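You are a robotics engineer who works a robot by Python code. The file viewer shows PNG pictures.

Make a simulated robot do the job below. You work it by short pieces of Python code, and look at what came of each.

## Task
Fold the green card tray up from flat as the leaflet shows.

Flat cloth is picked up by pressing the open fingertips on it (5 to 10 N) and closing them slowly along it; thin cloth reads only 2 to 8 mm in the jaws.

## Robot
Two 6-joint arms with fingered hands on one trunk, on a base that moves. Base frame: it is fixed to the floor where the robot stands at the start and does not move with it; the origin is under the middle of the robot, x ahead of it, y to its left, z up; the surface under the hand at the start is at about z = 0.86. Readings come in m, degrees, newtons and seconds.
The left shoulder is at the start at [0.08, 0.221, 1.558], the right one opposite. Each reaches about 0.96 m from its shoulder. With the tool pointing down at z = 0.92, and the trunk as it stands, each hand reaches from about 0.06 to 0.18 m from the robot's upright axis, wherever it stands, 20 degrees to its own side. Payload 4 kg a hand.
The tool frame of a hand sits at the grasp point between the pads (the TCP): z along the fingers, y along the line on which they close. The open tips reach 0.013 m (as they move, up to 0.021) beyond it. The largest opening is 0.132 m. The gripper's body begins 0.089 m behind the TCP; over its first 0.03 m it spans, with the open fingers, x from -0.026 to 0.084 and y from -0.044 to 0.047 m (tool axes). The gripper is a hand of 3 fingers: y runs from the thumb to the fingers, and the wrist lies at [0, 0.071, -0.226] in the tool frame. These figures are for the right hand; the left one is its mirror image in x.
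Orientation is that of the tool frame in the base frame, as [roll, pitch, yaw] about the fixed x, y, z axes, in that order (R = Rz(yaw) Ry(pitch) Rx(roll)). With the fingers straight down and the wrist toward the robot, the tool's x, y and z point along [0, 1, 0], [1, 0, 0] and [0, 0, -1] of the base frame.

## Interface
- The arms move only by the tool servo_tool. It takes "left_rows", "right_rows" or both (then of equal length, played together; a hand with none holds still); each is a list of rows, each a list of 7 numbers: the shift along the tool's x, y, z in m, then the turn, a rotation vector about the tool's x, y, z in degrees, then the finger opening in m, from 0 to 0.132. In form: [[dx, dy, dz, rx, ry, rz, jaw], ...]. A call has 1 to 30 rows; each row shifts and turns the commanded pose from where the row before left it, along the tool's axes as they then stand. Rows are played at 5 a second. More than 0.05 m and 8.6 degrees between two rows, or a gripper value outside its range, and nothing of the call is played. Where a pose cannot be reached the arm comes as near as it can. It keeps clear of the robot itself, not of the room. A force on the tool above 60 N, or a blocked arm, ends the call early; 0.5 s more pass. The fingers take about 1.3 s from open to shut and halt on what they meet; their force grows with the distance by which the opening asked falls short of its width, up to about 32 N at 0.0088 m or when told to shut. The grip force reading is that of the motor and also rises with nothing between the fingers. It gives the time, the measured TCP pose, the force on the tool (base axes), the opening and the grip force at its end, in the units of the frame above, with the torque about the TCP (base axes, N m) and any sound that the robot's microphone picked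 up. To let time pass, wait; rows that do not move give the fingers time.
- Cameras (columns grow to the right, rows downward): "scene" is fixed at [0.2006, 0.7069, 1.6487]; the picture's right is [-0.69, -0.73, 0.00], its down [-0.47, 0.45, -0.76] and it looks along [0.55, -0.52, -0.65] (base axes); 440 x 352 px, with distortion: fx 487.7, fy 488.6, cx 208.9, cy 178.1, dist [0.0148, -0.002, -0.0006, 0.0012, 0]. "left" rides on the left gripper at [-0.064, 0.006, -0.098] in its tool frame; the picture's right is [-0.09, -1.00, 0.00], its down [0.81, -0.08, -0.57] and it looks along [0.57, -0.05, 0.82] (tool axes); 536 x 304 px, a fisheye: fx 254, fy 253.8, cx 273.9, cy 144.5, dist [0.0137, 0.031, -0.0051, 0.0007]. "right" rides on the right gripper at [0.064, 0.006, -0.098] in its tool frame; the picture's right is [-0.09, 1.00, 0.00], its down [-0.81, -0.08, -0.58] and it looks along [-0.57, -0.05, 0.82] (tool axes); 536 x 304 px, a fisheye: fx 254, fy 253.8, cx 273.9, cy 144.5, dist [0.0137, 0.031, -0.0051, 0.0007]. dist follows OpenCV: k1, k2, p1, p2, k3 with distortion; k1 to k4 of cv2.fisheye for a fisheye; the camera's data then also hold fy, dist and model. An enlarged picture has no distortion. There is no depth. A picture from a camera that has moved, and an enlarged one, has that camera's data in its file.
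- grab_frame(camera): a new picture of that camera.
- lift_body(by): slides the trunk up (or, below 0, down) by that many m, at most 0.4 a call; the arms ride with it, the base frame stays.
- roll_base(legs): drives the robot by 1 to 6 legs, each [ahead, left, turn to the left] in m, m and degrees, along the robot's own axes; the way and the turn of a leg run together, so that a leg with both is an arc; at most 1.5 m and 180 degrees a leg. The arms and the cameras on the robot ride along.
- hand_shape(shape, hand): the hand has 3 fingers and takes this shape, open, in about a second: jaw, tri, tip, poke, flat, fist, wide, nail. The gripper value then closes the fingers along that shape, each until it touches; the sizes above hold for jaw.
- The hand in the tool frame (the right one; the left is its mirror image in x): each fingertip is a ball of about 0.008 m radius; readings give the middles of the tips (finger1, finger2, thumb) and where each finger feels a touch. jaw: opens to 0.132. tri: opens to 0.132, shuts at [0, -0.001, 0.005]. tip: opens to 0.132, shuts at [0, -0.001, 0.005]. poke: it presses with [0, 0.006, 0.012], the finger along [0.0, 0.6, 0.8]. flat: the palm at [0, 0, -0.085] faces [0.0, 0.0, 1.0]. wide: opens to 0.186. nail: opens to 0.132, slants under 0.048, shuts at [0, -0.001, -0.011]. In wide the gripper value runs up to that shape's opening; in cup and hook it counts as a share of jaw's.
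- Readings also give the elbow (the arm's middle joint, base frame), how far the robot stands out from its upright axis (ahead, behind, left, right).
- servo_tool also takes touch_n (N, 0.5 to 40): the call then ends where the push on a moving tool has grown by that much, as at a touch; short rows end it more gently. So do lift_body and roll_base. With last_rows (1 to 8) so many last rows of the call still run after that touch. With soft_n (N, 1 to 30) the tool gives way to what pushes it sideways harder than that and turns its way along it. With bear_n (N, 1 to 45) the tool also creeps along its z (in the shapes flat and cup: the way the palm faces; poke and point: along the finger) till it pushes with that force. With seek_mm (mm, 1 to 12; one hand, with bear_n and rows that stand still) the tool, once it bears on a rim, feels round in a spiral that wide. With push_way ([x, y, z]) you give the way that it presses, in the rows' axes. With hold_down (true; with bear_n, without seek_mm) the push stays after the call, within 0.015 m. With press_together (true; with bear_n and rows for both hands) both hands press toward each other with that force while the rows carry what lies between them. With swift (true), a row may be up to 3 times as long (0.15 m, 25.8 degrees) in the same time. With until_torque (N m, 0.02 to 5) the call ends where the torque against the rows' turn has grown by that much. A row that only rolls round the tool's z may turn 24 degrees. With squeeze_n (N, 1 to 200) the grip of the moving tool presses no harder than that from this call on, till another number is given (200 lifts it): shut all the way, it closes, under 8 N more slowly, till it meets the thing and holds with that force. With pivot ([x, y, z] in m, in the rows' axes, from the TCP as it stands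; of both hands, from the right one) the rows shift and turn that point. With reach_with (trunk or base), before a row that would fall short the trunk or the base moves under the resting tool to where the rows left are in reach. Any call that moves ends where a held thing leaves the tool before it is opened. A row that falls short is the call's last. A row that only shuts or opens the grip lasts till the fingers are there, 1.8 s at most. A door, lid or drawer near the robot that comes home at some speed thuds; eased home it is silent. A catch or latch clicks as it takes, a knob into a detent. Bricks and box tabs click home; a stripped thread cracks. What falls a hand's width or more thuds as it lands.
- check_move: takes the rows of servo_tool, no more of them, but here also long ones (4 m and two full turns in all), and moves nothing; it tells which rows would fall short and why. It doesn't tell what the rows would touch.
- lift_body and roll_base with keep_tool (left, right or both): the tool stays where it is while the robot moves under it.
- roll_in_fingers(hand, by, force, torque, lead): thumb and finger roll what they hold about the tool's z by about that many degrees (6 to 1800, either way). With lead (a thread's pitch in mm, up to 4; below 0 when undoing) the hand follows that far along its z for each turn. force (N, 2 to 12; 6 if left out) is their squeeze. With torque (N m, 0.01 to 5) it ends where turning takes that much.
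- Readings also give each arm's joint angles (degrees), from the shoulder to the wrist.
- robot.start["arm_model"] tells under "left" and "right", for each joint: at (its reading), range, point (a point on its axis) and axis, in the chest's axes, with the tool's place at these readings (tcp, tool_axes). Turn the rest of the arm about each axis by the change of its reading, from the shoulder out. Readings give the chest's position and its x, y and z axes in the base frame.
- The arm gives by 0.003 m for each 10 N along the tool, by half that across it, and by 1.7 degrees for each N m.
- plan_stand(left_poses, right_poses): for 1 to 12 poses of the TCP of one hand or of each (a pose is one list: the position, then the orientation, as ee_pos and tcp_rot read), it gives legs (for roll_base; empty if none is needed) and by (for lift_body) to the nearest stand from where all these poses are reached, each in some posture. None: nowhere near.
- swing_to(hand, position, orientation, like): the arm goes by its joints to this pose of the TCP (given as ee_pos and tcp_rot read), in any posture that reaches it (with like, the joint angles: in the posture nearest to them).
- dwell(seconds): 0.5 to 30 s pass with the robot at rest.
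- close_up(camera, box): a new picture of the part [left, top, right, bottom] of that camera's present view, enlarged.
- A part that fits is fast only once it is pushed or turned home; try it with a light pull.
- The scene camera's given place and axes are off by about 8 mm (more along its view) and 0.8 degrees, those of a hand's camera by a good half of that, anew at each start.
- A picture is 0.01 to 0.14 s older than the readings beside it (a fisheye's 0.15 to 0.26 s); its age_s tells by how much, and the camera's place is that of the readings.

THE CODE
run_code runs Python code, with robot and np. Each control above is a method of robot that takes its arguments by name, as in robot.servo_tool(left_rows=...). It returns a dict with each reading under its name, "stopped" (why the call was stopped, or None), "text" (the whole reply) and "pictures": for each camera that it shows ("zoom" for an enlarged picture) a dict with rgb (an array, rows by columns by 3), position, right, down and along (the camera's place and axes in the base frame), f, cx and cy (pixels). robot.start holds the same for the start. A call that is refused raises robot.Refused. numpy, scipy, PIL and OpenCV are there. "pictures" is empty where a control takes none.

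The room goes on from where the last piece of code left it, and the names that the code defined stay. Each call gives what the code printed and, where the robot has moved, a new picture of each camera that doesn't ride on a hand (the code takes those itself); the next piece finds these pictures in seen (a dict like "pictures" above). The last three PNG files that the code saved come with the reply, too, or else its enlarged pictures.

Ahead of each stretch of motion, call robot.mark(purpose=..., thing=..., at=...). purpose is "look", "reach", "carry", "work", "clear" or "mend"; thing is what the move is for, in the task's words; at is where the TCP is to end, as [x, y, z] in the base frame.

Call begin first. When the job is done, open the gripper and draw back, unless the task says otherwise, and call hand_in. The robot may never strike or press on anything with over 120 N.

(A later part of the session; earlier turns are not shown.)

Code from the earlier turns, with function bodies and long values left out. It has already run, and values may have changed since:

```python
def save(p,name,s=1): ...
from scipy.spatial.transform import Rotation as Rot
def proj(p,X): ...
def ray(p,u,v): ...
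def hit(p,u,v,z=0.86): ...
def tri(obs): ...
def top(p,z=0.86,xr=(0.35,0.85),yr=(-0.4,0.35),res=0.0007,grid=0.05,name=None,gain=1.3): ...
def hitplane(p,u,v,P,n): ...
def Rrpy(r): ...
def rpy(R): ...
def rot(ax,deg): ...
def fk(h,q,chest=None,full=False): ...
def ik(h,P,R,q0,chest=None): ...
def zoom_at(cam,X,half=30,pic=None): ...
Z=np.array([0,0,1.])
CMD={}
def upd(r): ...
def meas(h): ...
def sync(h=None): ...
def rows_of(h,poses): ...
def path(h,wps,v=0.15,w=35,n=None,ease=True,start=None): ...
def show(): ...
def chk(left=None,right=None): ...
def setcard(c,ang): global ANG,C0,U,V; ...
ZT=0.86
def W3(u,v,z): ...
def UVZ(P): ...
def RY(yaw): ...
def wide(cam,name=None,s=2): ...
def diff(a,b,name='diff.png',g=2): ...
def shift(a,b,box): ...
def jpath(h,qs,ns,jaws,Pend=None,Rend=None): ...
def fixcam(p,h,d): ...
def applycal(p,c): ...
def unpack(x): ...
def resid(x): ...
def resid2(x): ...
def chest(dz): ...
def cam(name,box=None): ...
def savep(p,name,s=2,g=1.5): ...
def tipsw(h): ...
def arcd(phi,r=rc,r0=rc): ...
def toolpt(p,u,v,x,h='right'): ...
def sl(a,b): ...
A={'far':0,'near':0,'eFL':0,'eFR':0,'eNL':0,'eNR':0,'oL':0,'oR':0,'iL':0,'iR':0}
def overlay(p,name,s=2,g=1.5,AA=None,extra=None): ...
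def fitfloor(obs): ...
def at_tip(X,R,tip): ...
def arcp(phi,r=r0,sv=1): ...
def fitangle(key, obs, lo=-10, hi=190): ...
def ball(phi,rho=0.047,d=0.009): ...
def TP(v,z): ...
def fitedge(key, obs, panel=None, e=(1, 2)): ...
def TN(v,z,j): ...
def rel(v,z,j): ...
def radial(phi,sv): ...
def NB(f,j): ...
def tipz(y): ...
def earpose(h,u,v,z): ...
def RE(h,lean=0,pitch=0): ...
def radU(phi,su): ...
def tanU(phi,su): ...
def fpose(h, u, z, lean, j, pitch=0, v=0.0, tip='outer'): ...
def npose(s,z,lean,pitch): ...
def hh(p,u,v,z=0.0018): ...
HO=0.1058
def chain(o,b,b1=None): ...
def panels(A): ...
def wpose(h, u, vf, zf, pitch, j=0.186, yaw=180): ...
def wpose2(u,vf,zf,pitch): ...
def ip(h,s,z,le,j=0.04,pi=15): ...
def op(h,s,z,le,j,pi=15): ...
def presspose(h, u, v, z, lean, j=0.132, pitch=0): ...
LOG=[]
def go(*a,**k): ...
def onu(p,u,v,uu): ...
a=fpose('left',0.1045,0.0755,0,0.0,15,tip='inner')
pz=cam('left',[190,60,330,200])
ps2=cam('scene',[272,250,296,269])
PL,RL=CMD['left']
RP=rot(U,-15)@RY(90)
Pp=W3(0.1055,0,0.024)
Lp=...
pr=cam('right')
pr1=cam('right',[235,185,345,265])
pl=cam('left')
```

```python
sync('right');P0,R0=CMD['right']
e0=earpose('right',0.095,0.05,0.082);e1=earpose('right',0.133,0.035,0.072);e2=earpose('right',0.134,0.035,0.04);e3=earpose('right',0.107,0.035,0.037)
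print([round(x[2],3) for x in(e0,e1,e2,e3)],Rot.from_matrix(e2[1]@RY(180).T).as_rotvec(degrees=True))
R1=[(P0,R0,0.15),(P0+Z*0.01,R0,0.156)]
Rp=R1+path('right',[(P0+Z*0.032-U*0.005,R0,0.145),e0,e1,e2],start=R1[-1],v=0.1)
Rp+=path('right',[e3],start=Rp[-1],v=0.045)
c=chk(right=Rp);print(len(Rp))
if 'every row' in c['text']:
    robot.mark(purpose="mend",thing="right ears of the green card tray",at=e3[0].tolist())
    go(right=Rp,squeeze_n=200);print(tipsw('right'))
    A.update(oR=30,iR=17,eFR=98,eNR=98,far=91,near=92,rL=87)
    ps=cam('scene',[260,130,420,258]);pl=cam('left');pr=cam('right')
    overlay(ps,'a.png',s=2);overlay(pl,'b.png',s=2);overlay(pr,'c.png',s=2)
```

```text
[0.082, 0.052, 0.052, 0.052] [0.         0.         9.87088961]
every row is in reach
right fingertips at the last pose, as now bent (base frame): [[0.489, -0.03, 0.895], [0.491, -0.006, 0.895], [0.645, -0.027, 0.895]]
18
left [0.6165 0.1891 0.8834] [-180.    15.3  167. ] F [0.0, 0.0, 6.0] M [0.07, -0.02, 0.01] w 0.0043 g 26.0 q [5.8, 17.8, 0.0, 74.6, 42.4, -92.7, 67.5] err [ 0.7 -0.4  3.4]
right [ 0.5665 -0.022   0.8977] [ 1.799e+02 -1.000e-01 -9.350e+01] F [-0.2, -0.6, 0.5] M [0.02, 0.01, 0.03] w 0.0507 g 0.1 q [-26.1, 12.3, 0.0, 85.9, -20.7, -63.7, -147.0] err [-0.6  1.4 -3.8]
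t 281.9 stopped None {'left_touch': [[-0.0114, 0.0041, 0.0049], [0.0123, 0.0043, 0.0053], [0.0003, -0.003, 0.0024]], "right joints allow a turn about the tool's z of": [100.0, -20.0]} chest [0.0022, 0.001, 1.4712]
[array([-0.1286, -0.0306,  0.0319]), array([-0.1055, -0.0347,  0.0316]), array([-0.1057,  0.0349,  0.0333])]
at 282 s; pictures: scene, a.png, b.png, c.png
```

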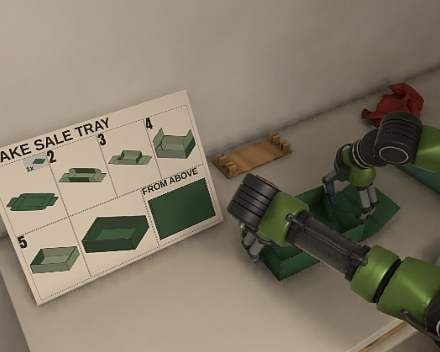

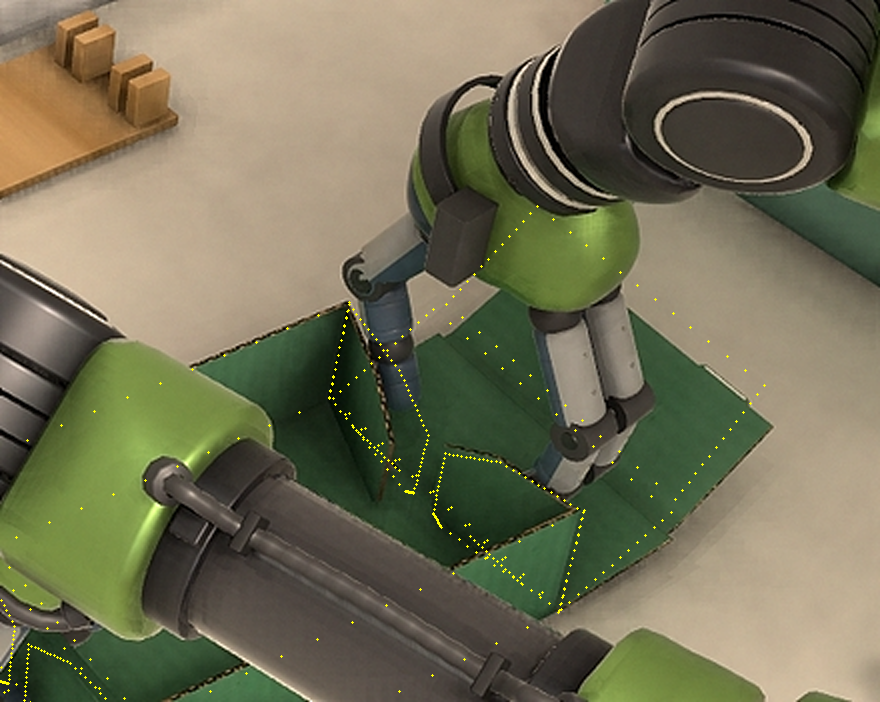

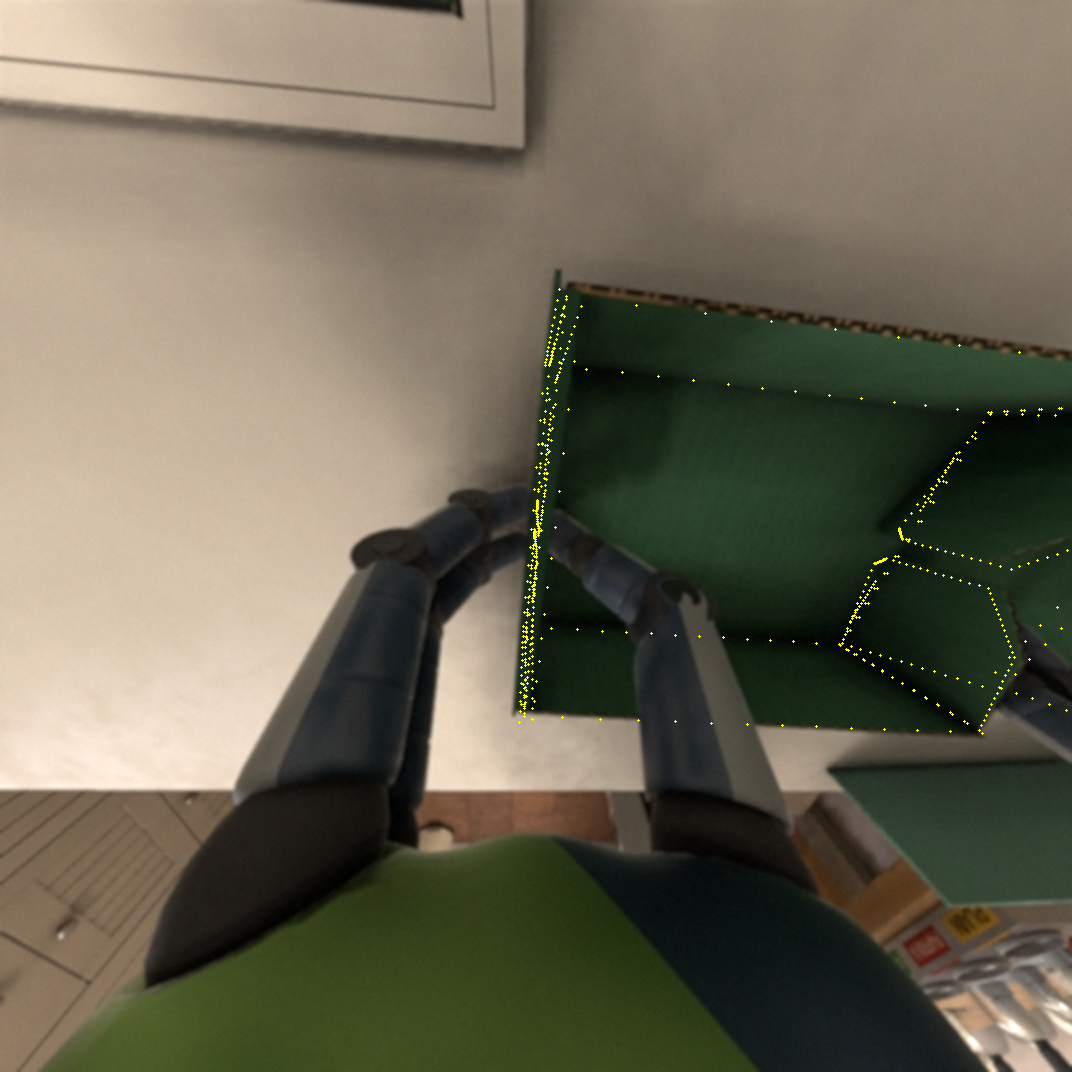

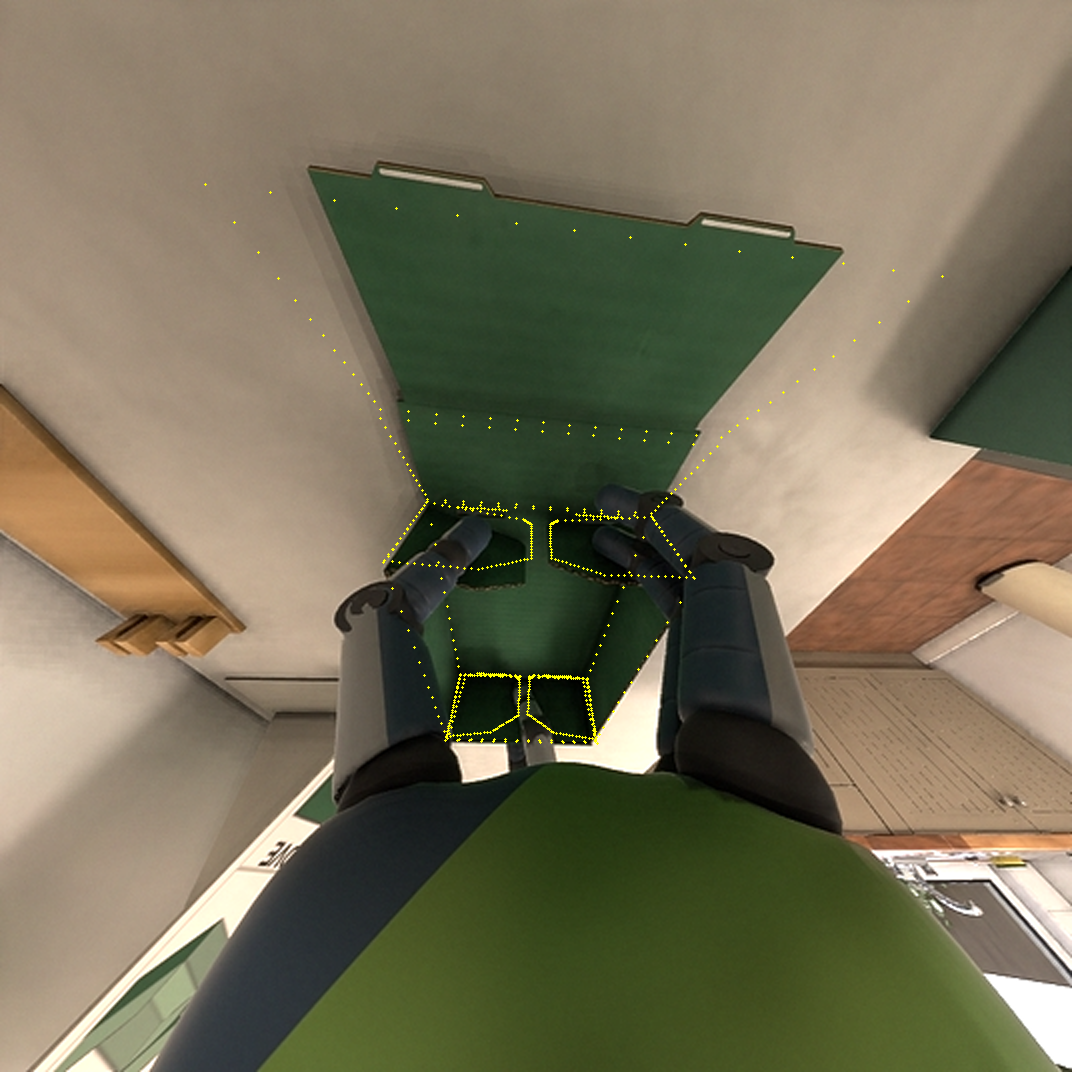

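```python
fitangle('oR',[(ps,440,336,2,'oR',1),(ps,668,540,2,'oR',2)])
fitangle('iR',[(ps,772,427,2,'iR',2),(pr,310,168,2,'iR',1),(pr,841,252,2,'iR',2)])
robot.mark(purpose="clear",thing="right ears of the green card tray",at=(meas('right')[0]+[0,0,0.042]).tolist())
r=robot.lift_body(by=0.042,keep_tool='left');upd(r);LOG.append(r['text']);sync('right');show()
print(chain(A['oR'],A['iR']))
A.update(eFR=86,eNR=84)
ps=cam('scene',[300,150,420,246]);pr=cam('right')
overlay(ps,'a.png',s=2);overlay(pr,'c.png',s=2)
```

```text
oR 9.3 [-1.7  0.6  4.5  0. ]
iR 32.8 [ -3.   -7.7 -18.4  -2.5  13.2 -13.3]
left [0.6166 0.1891 0.8834] [-180.    15.3  166.9] F [0.8, 0.0, 6.9] M [0.06, -0.02, 0.01] w 0.0043 g 25.8 q [5.8, 18.9, 0.0, 66.1, 42.4, -87.2, 62.5] err [ 0.8 -0.4  3.4]
right [ 0.5667 -0.021   0.941 ] [ 1.799e+02 -1.000e-01 -9.350e+01] F [0.1, 0.0, -0.1] M [-0.04, 0.03, -0.02] w 0.0507 g 0.2 q [-26.0, 12.3, 0.0, 86.0, -20.7, -63.7, -147.1] err [0. 0. 0.]
t 283.1 stopped None {'left_touch': [[-0.0114, 0.0038, 0.0057], [0.0114, 0.0044, 0.0041], [0.0002, -0.0029, 0.0026]]} chest [0.0025, 0.0007, 1.5128]
(array([0.    , 0.0018]), array([0.05624936, 0.01102006]), array([0.06075463, 0.0131886 ]), array([0.10178758, 0.05026133]))
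at 283 s; pictures: scene, a.png, c.png
```

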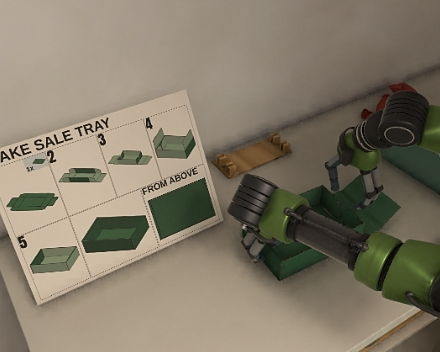

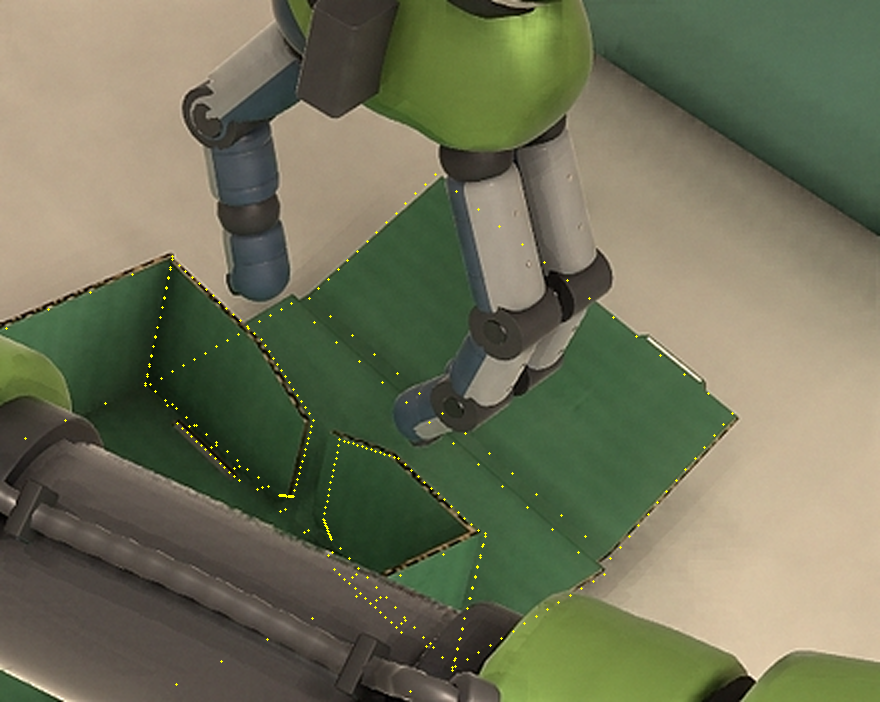

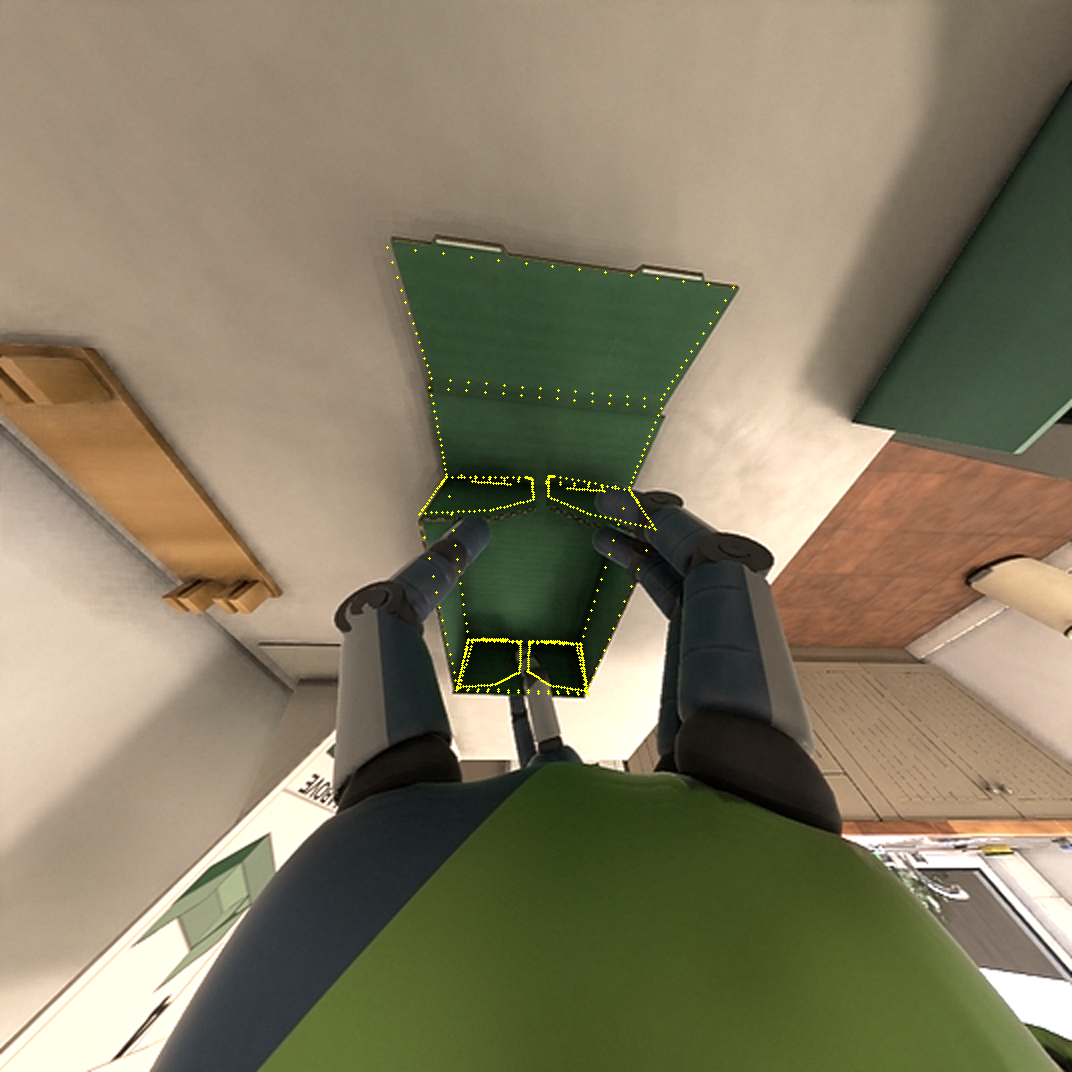

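```python
def bp(s,z,yaw,le,pi,j=0.04,v=0.012):
    R=rot(U,-pi)@rot(V,le)@RY(yaw)
    return (at_tip(W3(-(HO+s),v,z),R,[-0.012,j/2+0.008,0.005]),R,j)
HP=[([0,-0.029,0.004],0.009),([0,-0.038,-0.016],0.011),([0,-0.05,-0.046],0.014),([0.012,0.028,0.005],0.009),([0.012,0.05,-0.042],0.012)]+[([x,y,z],0.0) for x in(-0.026,0.028) for y in(-0.046,0.047) for z in(-0.089,-0.138)]+[([0.084,y,z],0.0) for y in(-0.014,0.026) for z in(-0.085,-0.119)]
d0=np.array([0.39,-0.25,0]);dn=np.cross(np.array([0.3,-0.045,0]),-Z);dn/=np.linalg.norm(dn);dn*=np.sign(dn[1])
def clr(ps):
    m=(9,);zl=9
    for P,R,j in ps:
        for k,(t,rr) in enumerate(HP):
            X=P+R@np.array(t);d=(X-d0)@dn-rr
            if X[2]-rr<0.965 and d<m[0]: m=(round(d,3),k,round(X[2]-ZT,3))
            zl=min(zl,X[2]-rr-ZT)
    return m,round(zl,4)
R1=path('right',[bp(0.06,0.078,160,5,3,0.045,-0.01),bp(0.116,0.07,135,13,6,0.04,0.006),bp(0.125,0.042,125,19,8),bp(0.117,0.033,123,20,8)],v=0.1,w=38)
R2=path('right',[bp(0.101,0.047,118,20,9),bp(0.080,0.066,110,20,10),bp(0.048,0.085,100,20,11),bp(0.012,0.095,92,20,12),bp(-0.018,0.094,90,19,12),bp(-0.030,0.088,90,18,12)],v=0.06,start=R1[-1])
print(len(R1),len(R2),clr(R1),clr(R2));c=chk(right=(R1+R2)[:30])
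```

```text
12 17 ((np.float64(0.023), 13, np.float64(0.103)), np.float64(0.0094)) ((np.float64(0.033), 9, np.float64(0.096)), np.float64(0.0122))
every row is in reach
right fingertips at the last pose, as now bent (base frame): [[0.564, 0.019, 0.943], [0.587, 0.014, 0.948], [0.565, -0.048, 0.926]]
at 283 s; pictures: scene
```

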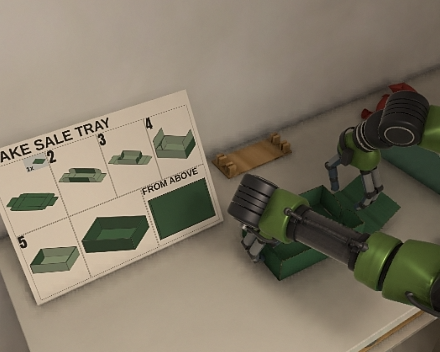

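```python
for uv in[(600,58),(740,145),(878,230)]:
    X=hit(ps,(uv[0]+.5)/2-.5,(uv[1]+.5)/2-.5);print(X.round(3),round((X-d0)@dn,4))
for uv in[(855,421),(1070,88)]:
    print(hit(pr,(uv[0]+.5)/2-.5,(uv[1]+.5)/2-.5).round(3))
print(min((P+R@np.array(t))[0] for P,R,j in R1+R2 for t,_ in HP))
```

```text
[ 0.63  -0.283  0.86 ] 0.0027
[ 0.57  -0.276  0.86 ] 0.0009
[ 0.515 -0.27   0.86 ] -0.001
[ 0.353 -0.025  0.86 ]
[ 0.339 -0.145  0.86 ]
0.44049968263478206
at 283 s; pictures: none, as the robot has not moved
```

```python
robot.mark(purpose="reach",thing="right end wall of the green card tray",at=R1[-1][0].tolist())
go(right=R1,quiet=True)
robot.mark(purpose="work",thing="right end wall of the green card tray",at=R2[-1][0].tolist())
go(right=R2[:8]);print(tipsw('right'))
A.update(oR=40,iR=45)
ps=cam('scene',[300,130,440,242]);pr=cam('right')
overlay(ps,'a.png',s=2);overlay(pr,'c.png',s=2)
```

```text
left [0.616  0.1889 0.8829] [-180.    15.3  167. ] F [1.5, 1.6, 6.3] M [0.04, 0.0, 0.04] w 0.0043 g 26.4 q [5.9, 18.9, 0.0, 66.2, 42.4, -87.2, 62.5] err [ 0.2 -0.6  2.9]
right [ 0.5561 -0.1011  0.9351] [162.5  14.8 178.5] F [-0.3, -0.5, 0.2] M [-0.01, 0.01, 0.01] w 0.0401 g 0.0 q [-16.2, 7.6, 0.0, 91.9, -25.9, -92.2, -72.0] err [ 0.6 -0.7 -0.3]
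t 288.9 stopped None {'left_touch': [[-0.0112, 0.0035, 0.0044], [0.0123, 0.0036, 0.0038], [-0.0005, -0.0037, 0.0031]], "right joints allow a turn about the tool's z of": [50.0, -90.0]} chest [0.0029, 0.0012, 1.5134]
[array([-0.1653, -0.0101,  0.0747]), array([-0.1612,  0.0122,  0.0811]), array([-0.2161,  0.0171,  0.0628])]
at 289 s; pictures: scene, a.png, c.png
```

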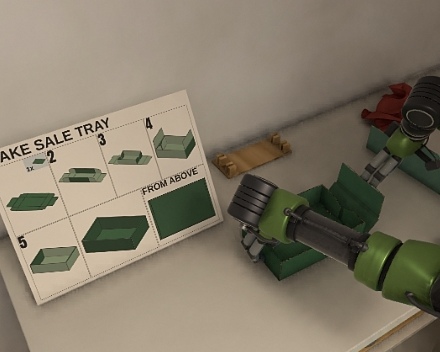

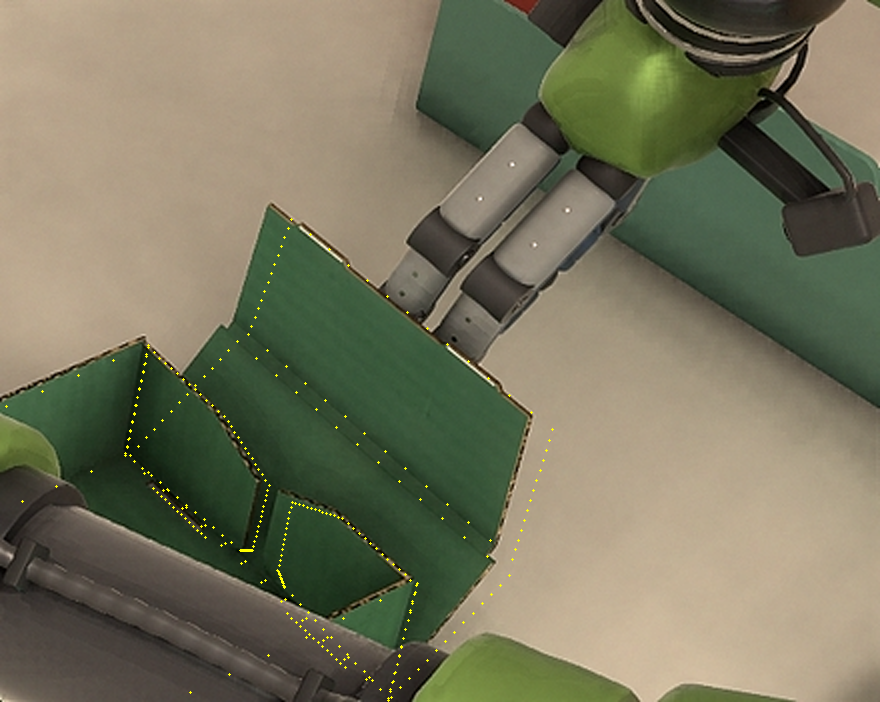

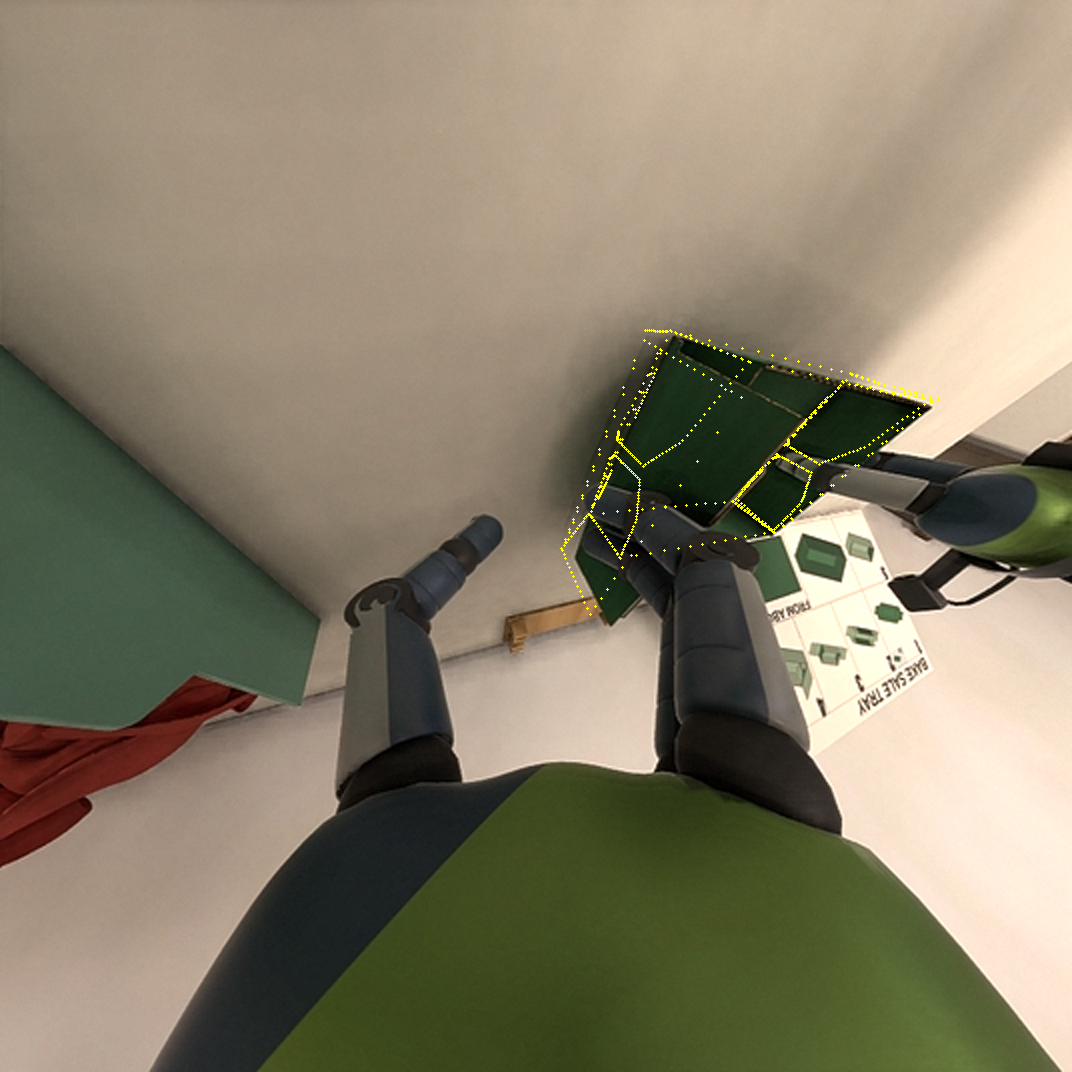

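```python
go(right=R2[8:]);print(tipsw('right'))
A.update(oR=90,iR=65,eFR=90,eNR=90)
ps=cam('scene',[300,150,420,246]);pr=cam('right');pz=cam('right',[200,0,380,180])
overlay(ps,'a.png',s=2);overlay(pr,'b.png',s=2);overlay(pz,'c.png',s=2)
```

```text
left [0.6159 0.1886 0.8829] [-180.    15.3  167. ] F [0.3, 0.7, 5.5] M [0.08, -0.02, 0.0] w 0.0043 g 26.0 q [5.8, 18.8, 0.0, 66.2, 42.4, -87.2, 62.5] err [ 0.1 -0.9  2.9]
right [ 0.569  -0.0157  0.9416] [162.1  12.1 167. ] F [-1.0, -1.6, 1.9] M [0.02, 0.0, 0.05] w 0.0403 g 0.2 q [-26.0, 16.7, 0.0, 81.3, -25.1, -102.0, -53.1] err [-0.2 -1.  -0.1]
t 291.2 stopped None {'left_touch': [[-0.0105, 0.0041, 0.0047], [0.0124, 0.0044, 0.0044], [0.0001, -0.0022, 0.0035]], 'right_touch': [[0.0151, 0.028, 0.0156], None, None], "right joints allow a turn about the tool's z of": [40.0, -110.0]} chest [0.0029, 0.0012, 1.5134]
[array([-0.0766, -0.0114,  0.0836]), array([-0.0765,  0.0115,  0.0873]), array([-0.1312,  0.0045,  0.0689])]
at 291 s; pictures: scene, a.png, b.png, c.png
```

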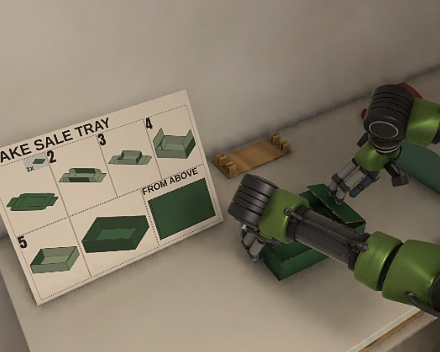

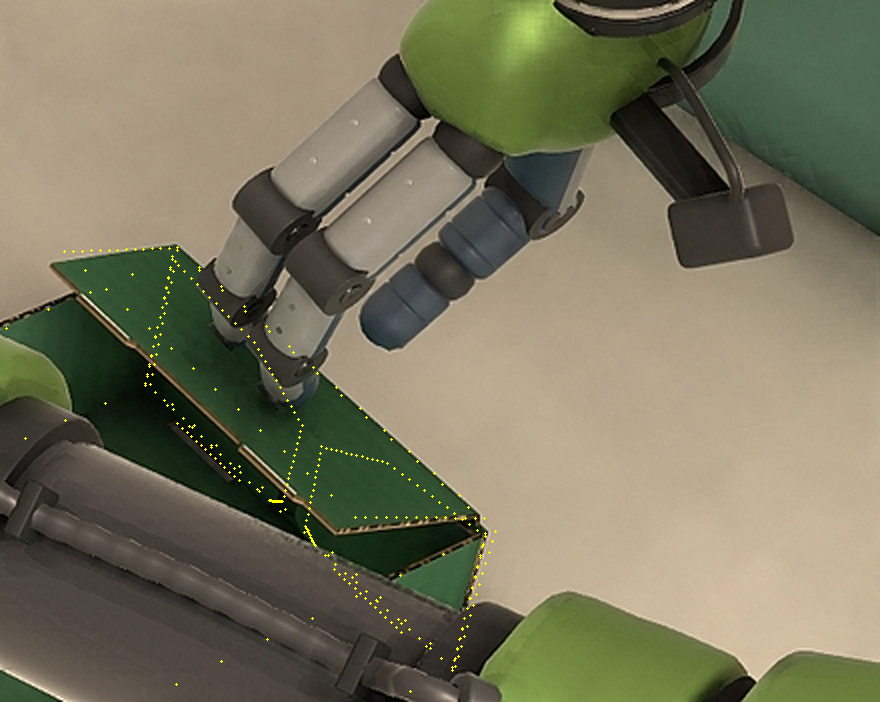

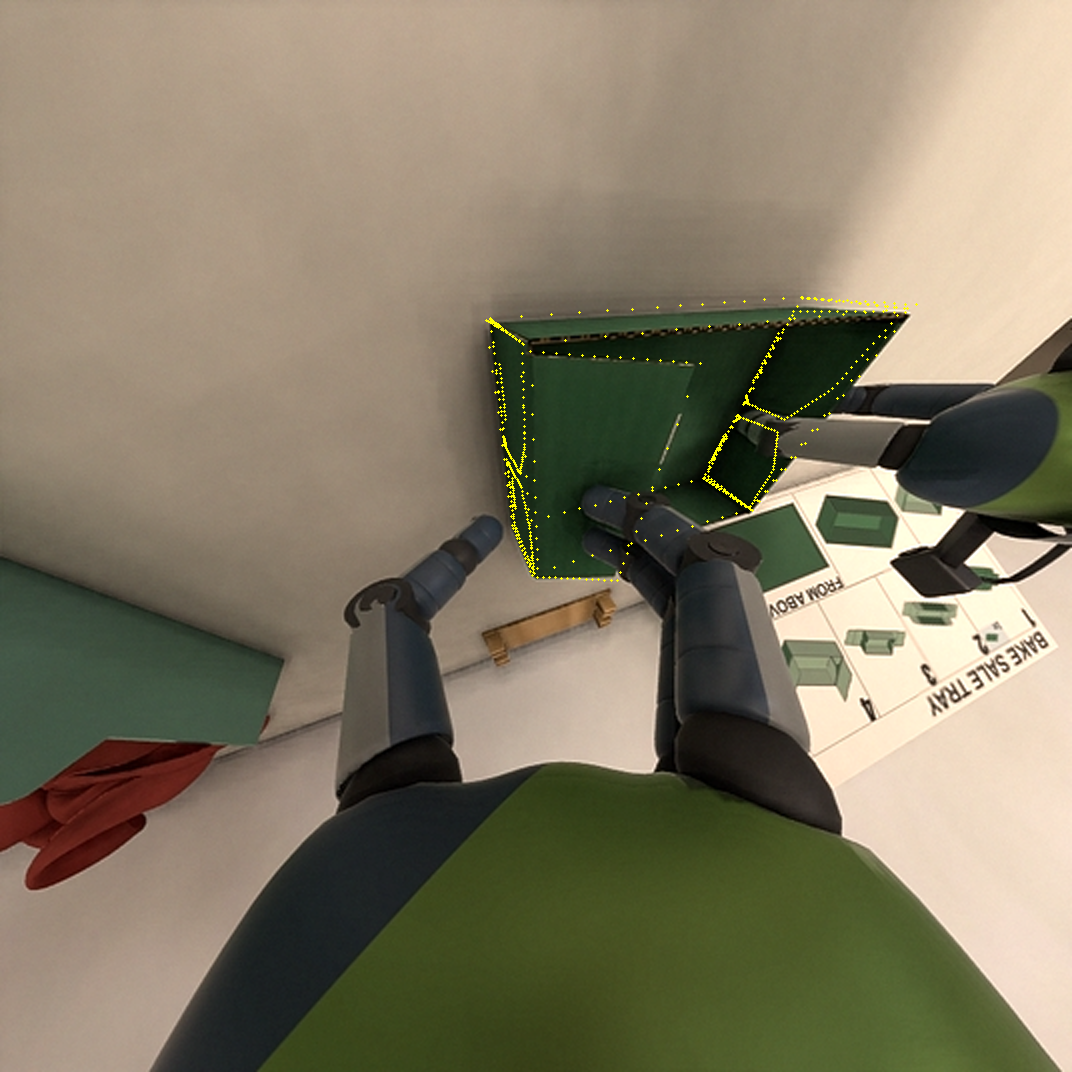

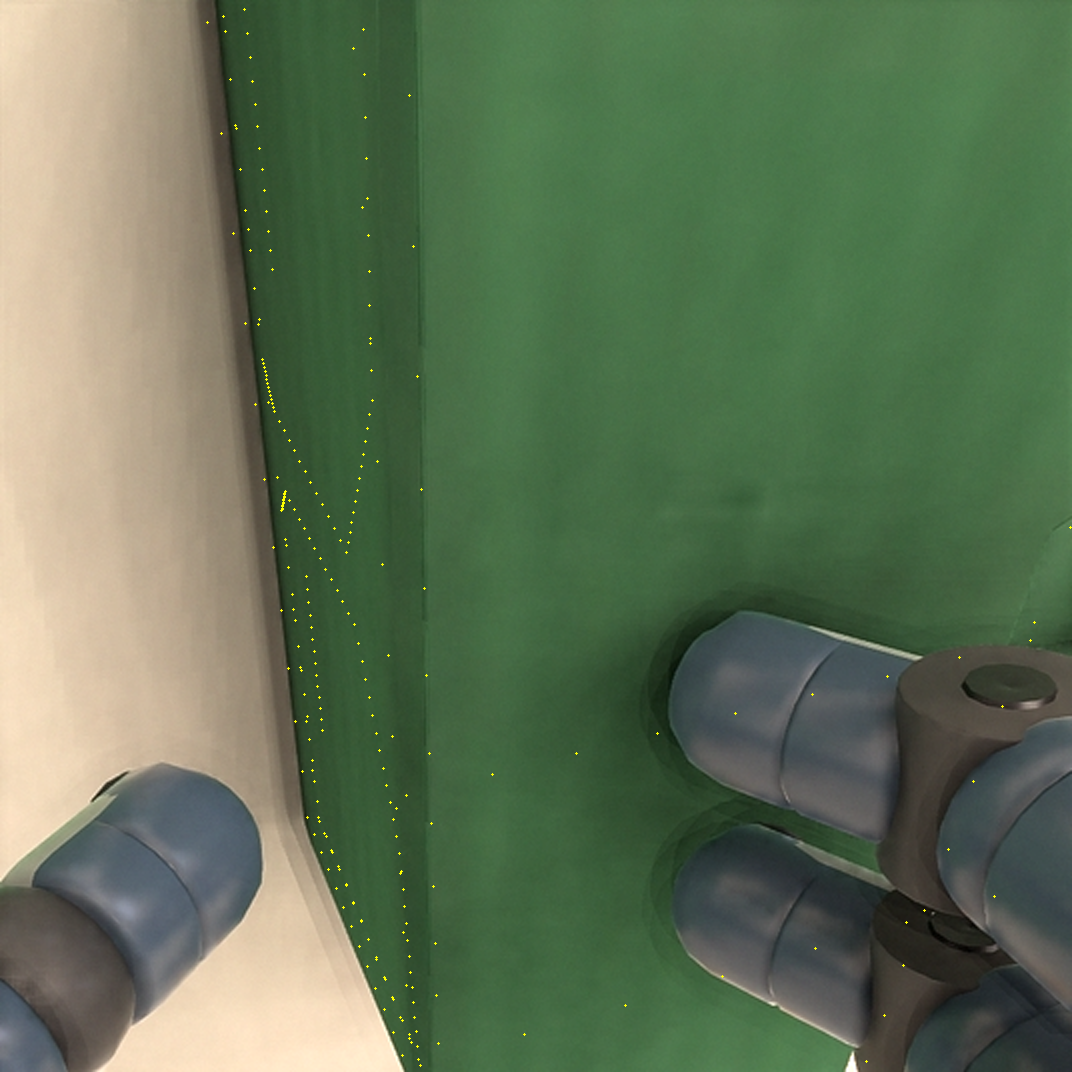

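```python
def tp_(s,z,le,j,pi): return fpose('right',HO+s,z,le,j,pi,v=0.001,tip='outer')
R3=path('right',[tp_(0.0135,0.056,16,0.04,12),tp_(0.011,0.042,12,0.04,11),tp_(0.011,0.029,7,0.04,10)],v=0.03)
R4=[tp_(s,z,le,j,10) for s,z,le,j in[(0.0105,0.027,6,0.035),(0.010,0.0255,5,0.029),(0.0095,0.0245,4,0.023),(0.009,0.024,3,0.017),(0.0085,0.0235,2,0.012),(0.008,0.023,2,0.007),(0.007,0.023,2,0.0),(0.0065,0.023,2,0.0)]]
c=chk(right=R3+R4);print(len(R3))
if 'every row' in c['text']:
    robot.mark(purpose="work",thing="right inner wall of the green card tray",at=R4[-1][0].tolist())
    r=go(right=R3,touch_n=7)
    print(tipsw('right'))
    if not r['stopped']:
        r=go(right=R4,squeeze_n=8);print(tipsw('right'))
    A.update(oR=90,iR=178,rR=63)
    ps=cam('scene',[300,175,380,239]);pl=cam('left',[400,40,536,200]);pr=cam('right',[170,20,380,230])
    savep(ps,'a.png',s=2,g=2.2);savep(pl,'b.png',s=2,g=2.0);savep(pr,'c.png',s=2,g=2.0)
```

```text
every row is in reach
right fingertips at the last pose, as now bent (base frame): [[0.564, 0.015, 0.88], [0.587, 0.009, 0.884], [0.563, -0.043, 0.881]]
11
left [0.6159 0.1887 0.8829] [-180.    15.3  166.9] F [-0.1, 0.2, 6.8] M [0.04, 0.0, -0.01] w 0.0042 g 26.1 q [5.8, 18.8, 0.0, 66.3, 42.4, -87.2, 62.5] err [ 0.1 -0.8  2.9]
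right [ 5.716e-01 -6.000e-04  8.962e-01] [172.8  10.1 167. ] F [0.7, -0.1, 0.8] M [0.03, 0.0, -0.01] w 0.0399 g 0.0 q [-30.4, 25.3, 0.0, 60.4, -30.3, -101.7, -45.6] err [ 0.2 -1.3 -0.2]
t 294.5 stopped None {'left_touch': [[-0.0113, 0.0031, 0.0045], [0.0121, 0.0047, 0.0032], [0.0003, -0.0017, 0.0032]], 'right_touch': [[0.012, 0.0223, 0.0111], None, None], "right joints allow a turn about the tool's z of": [230.0, -120.0]} chest [0.0031, 0.0008, 1.5124]
[array([-0.0616, -0.0109,  0.0316]), array([-0.0611,  0.0117,  0.0363]), array([-0.1179,  0.0023,  0.0284])]
left [0.617  0.1878 0.8843] [-179.9   15.3  166.9] F [-0.2, -1.4, 7.5] M [0.03, -0.02, 0.0] w 0.0042 g 25.7 q [5.8, 18.8, 0.0, 66.3, 42.5, -87.3, 62.5] err [ 1.2 -1.7  4.3]
right [ 0.5678 -0.0124  0.8856] [178.1   9.9 166.9] F [0.5, 4.3, 0.0] M [0.02, 0.01, -0.02] w 0.0235 g 7.8 q [-31.0, 27.2, 0.0, 55.0, -33.4, -102.7, -44.0] err [-0.7  1.6 -1.6]
t 296.8 stopped None {'left_touch': [[-0.0108, 0.0028, 0.0037], [0.0124, 0.0034, 0.0038], [-0.0004, -0.0034, 0.0031]], 'right_touch': [[0.0115, 0.0126, 0.0056], [-0.011, 0.0119, 0.0046], None], "right joints allow a turn about the tool's z of": [220.0, -120.0]} chest [0.0042, 0.0026, 1.5111]
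[array([-0.0829, -0.0119,  0.0191]), array([-0.0845,  0.0116,  0.0252]), array([-0.1166,  0.    ,  0.0234])]
at 297 s; pictures: scene, a.png, b.png, c.png
```

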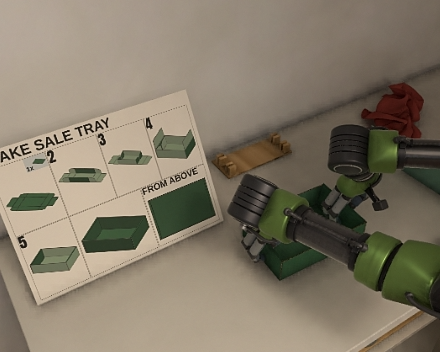

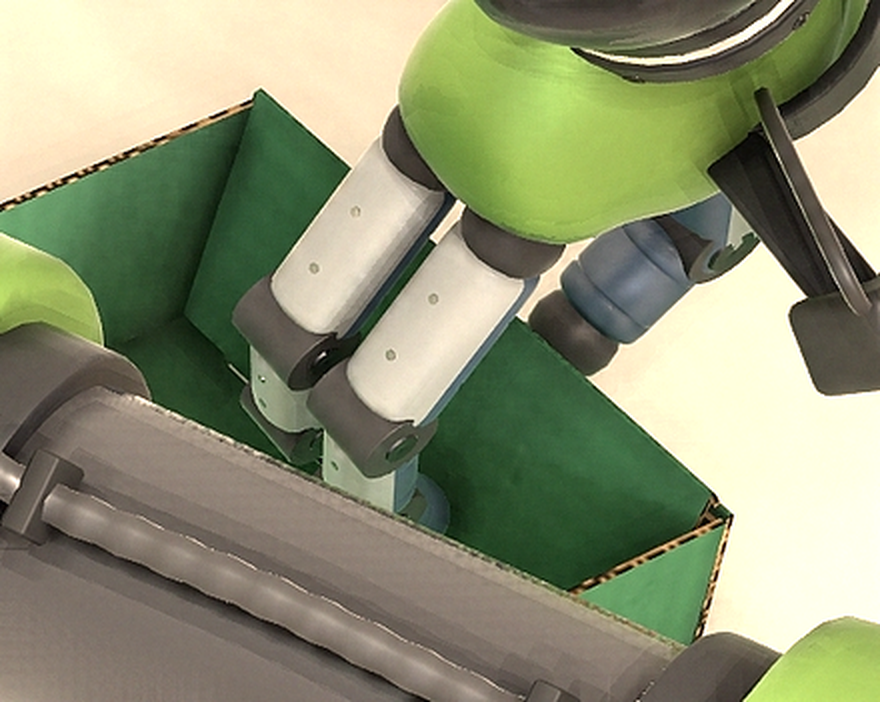

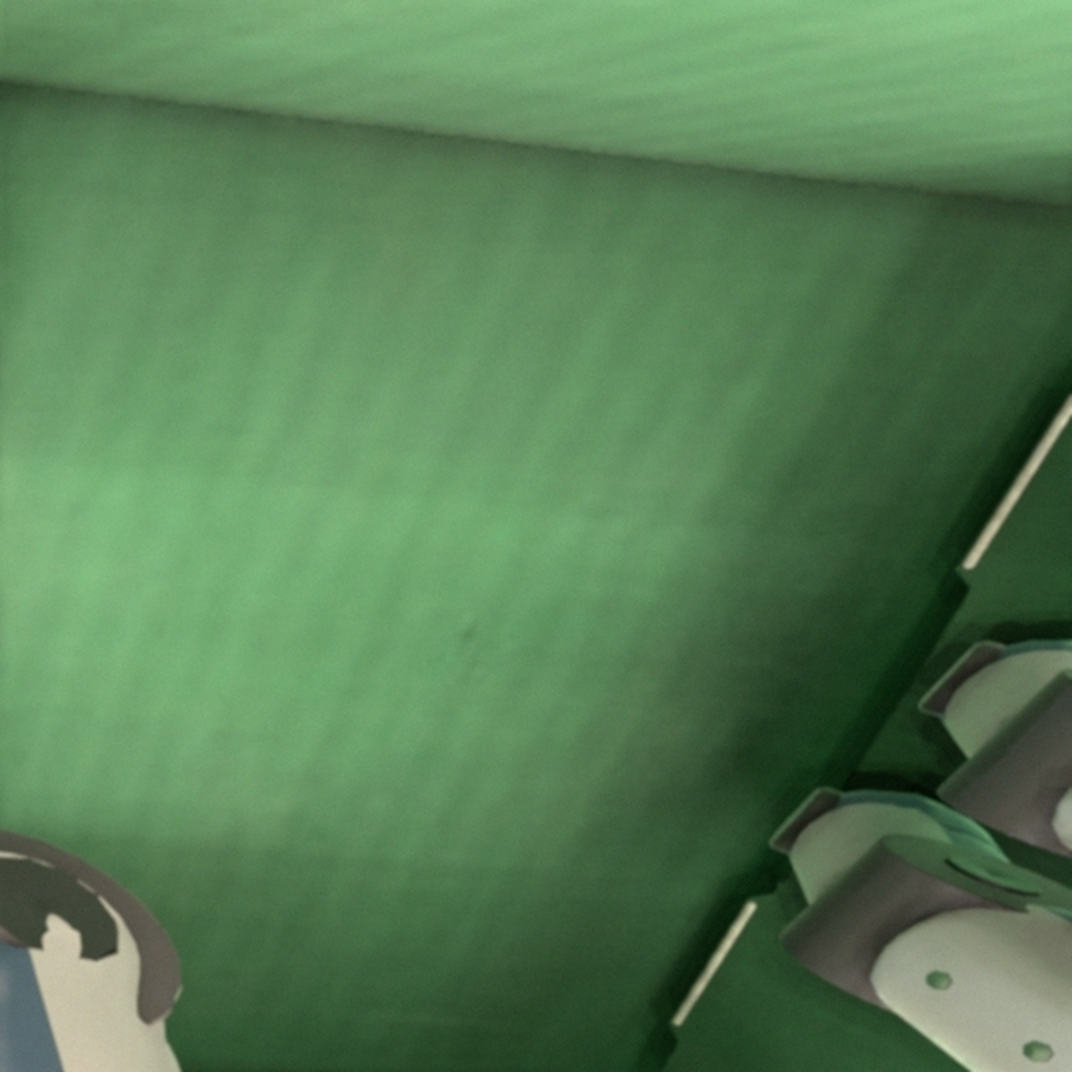

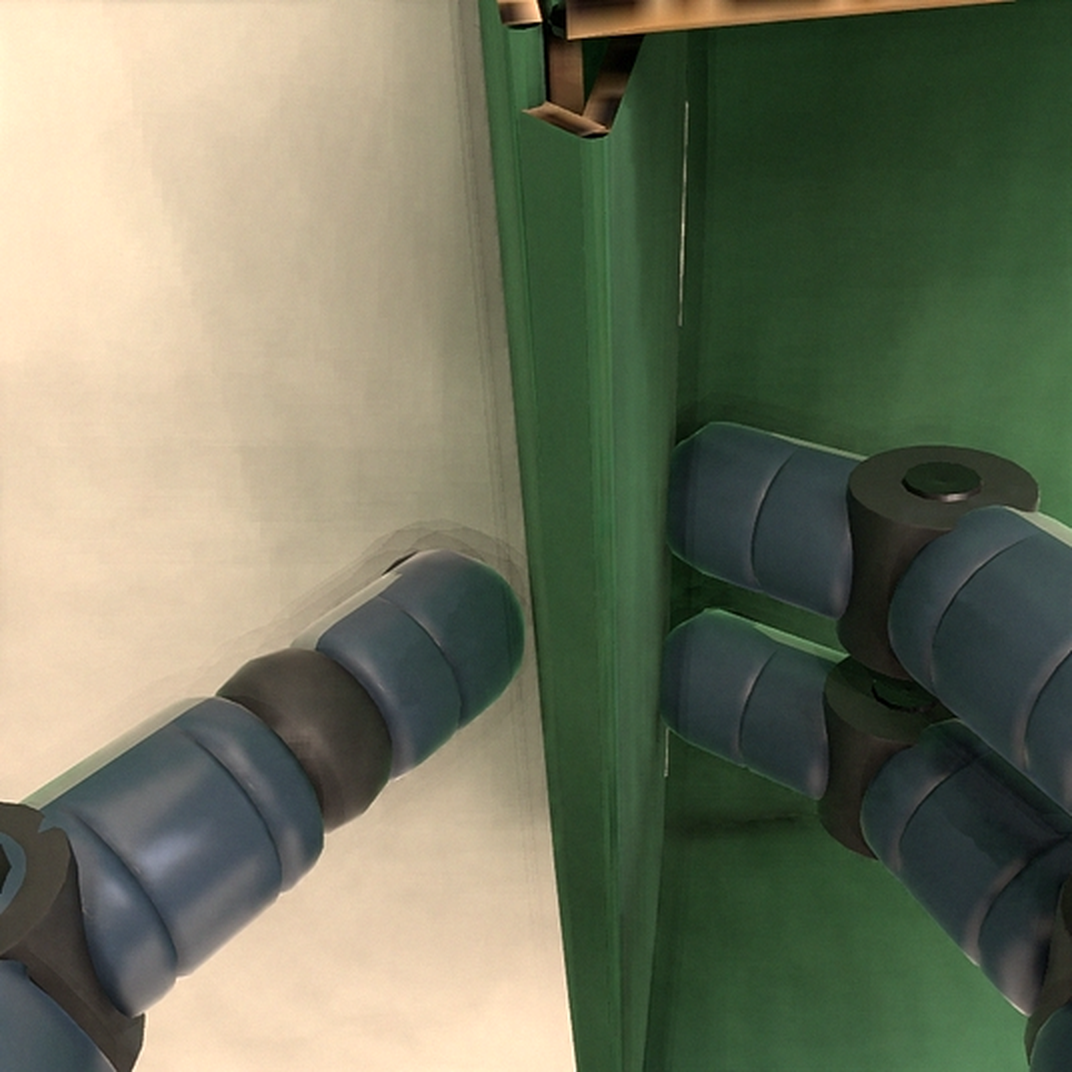

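```python
P,R=CMD['right']
R5=[(P+U*0.0015,R,0.0)]*4+[(P+U*0.002-Z*d,R,0.0) for d in(0.0015,0.003,0.0045,0.006,0.0075,0.008)]
robot.mark(purpose="work",thing="right inner wall's tabs (press home)",at=R5[-1][0].tolist())
r=go(right=R5,squeeze_n=12);print(tipsw('right'))
ps=cam('scene',[300,175,380,239]);pl=cam('left',[470,90,536,170]);pr=cam('right',[170,20,380,230])
savep(ps,'a.png',s=2,g=2.2);savep(pl,'b.png',s=2,g=2.0);savep(pr,'c.png',s=2,g=2.0)
```

```text
left [0.6169 0.1875 0.8844] [-180.    15.3  166.9] F [0.8, -0.8, 6.3] M [0.02, -0.01, 0.04] w 0.0042 g 26.3 q [5.8, 18.9, 0.0, 66.1, 42.4, -87.1, 62.4] err [ 1.1 -2.   4.4]
right [ 0.569  -0.0143  0.8806] [178.2  10.  166.8] F [-2.5, -3.3, 6.5] M [-0.01, 0.01, 0.02] w 0.0117 g 12.1 q [-30.9, 27.7, 0.0, 53.0, -33.4, -101.6, -43.1] err [ 0.  -2.3  1.4]
t 299.6 stopped None {'left_touch': [[-0.0112, 0.0025, 0.0041], [0.0126, 0.004, 0.0043], [-0.0006, -0.0035, 0.0036]], 'right_touch': [[0.0125, 0.004, 0.0043], [-0.0107, 0.004, 0.003], [-0.0002, -0.0017, 0.0007]], "right joints allow a turn about the tool's z of": [220.0, -120.0]} chest [0.0019, 0.0013, 1.5129]
[array([-0.0932, -0.0106,  0.014 ]), array([-0.0935,  0.0132,  0.0191]), array([-0.1122,  0.0008,  0.0197])]
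at 300 s; pictures: scene, a.png, b.png, c.png
```

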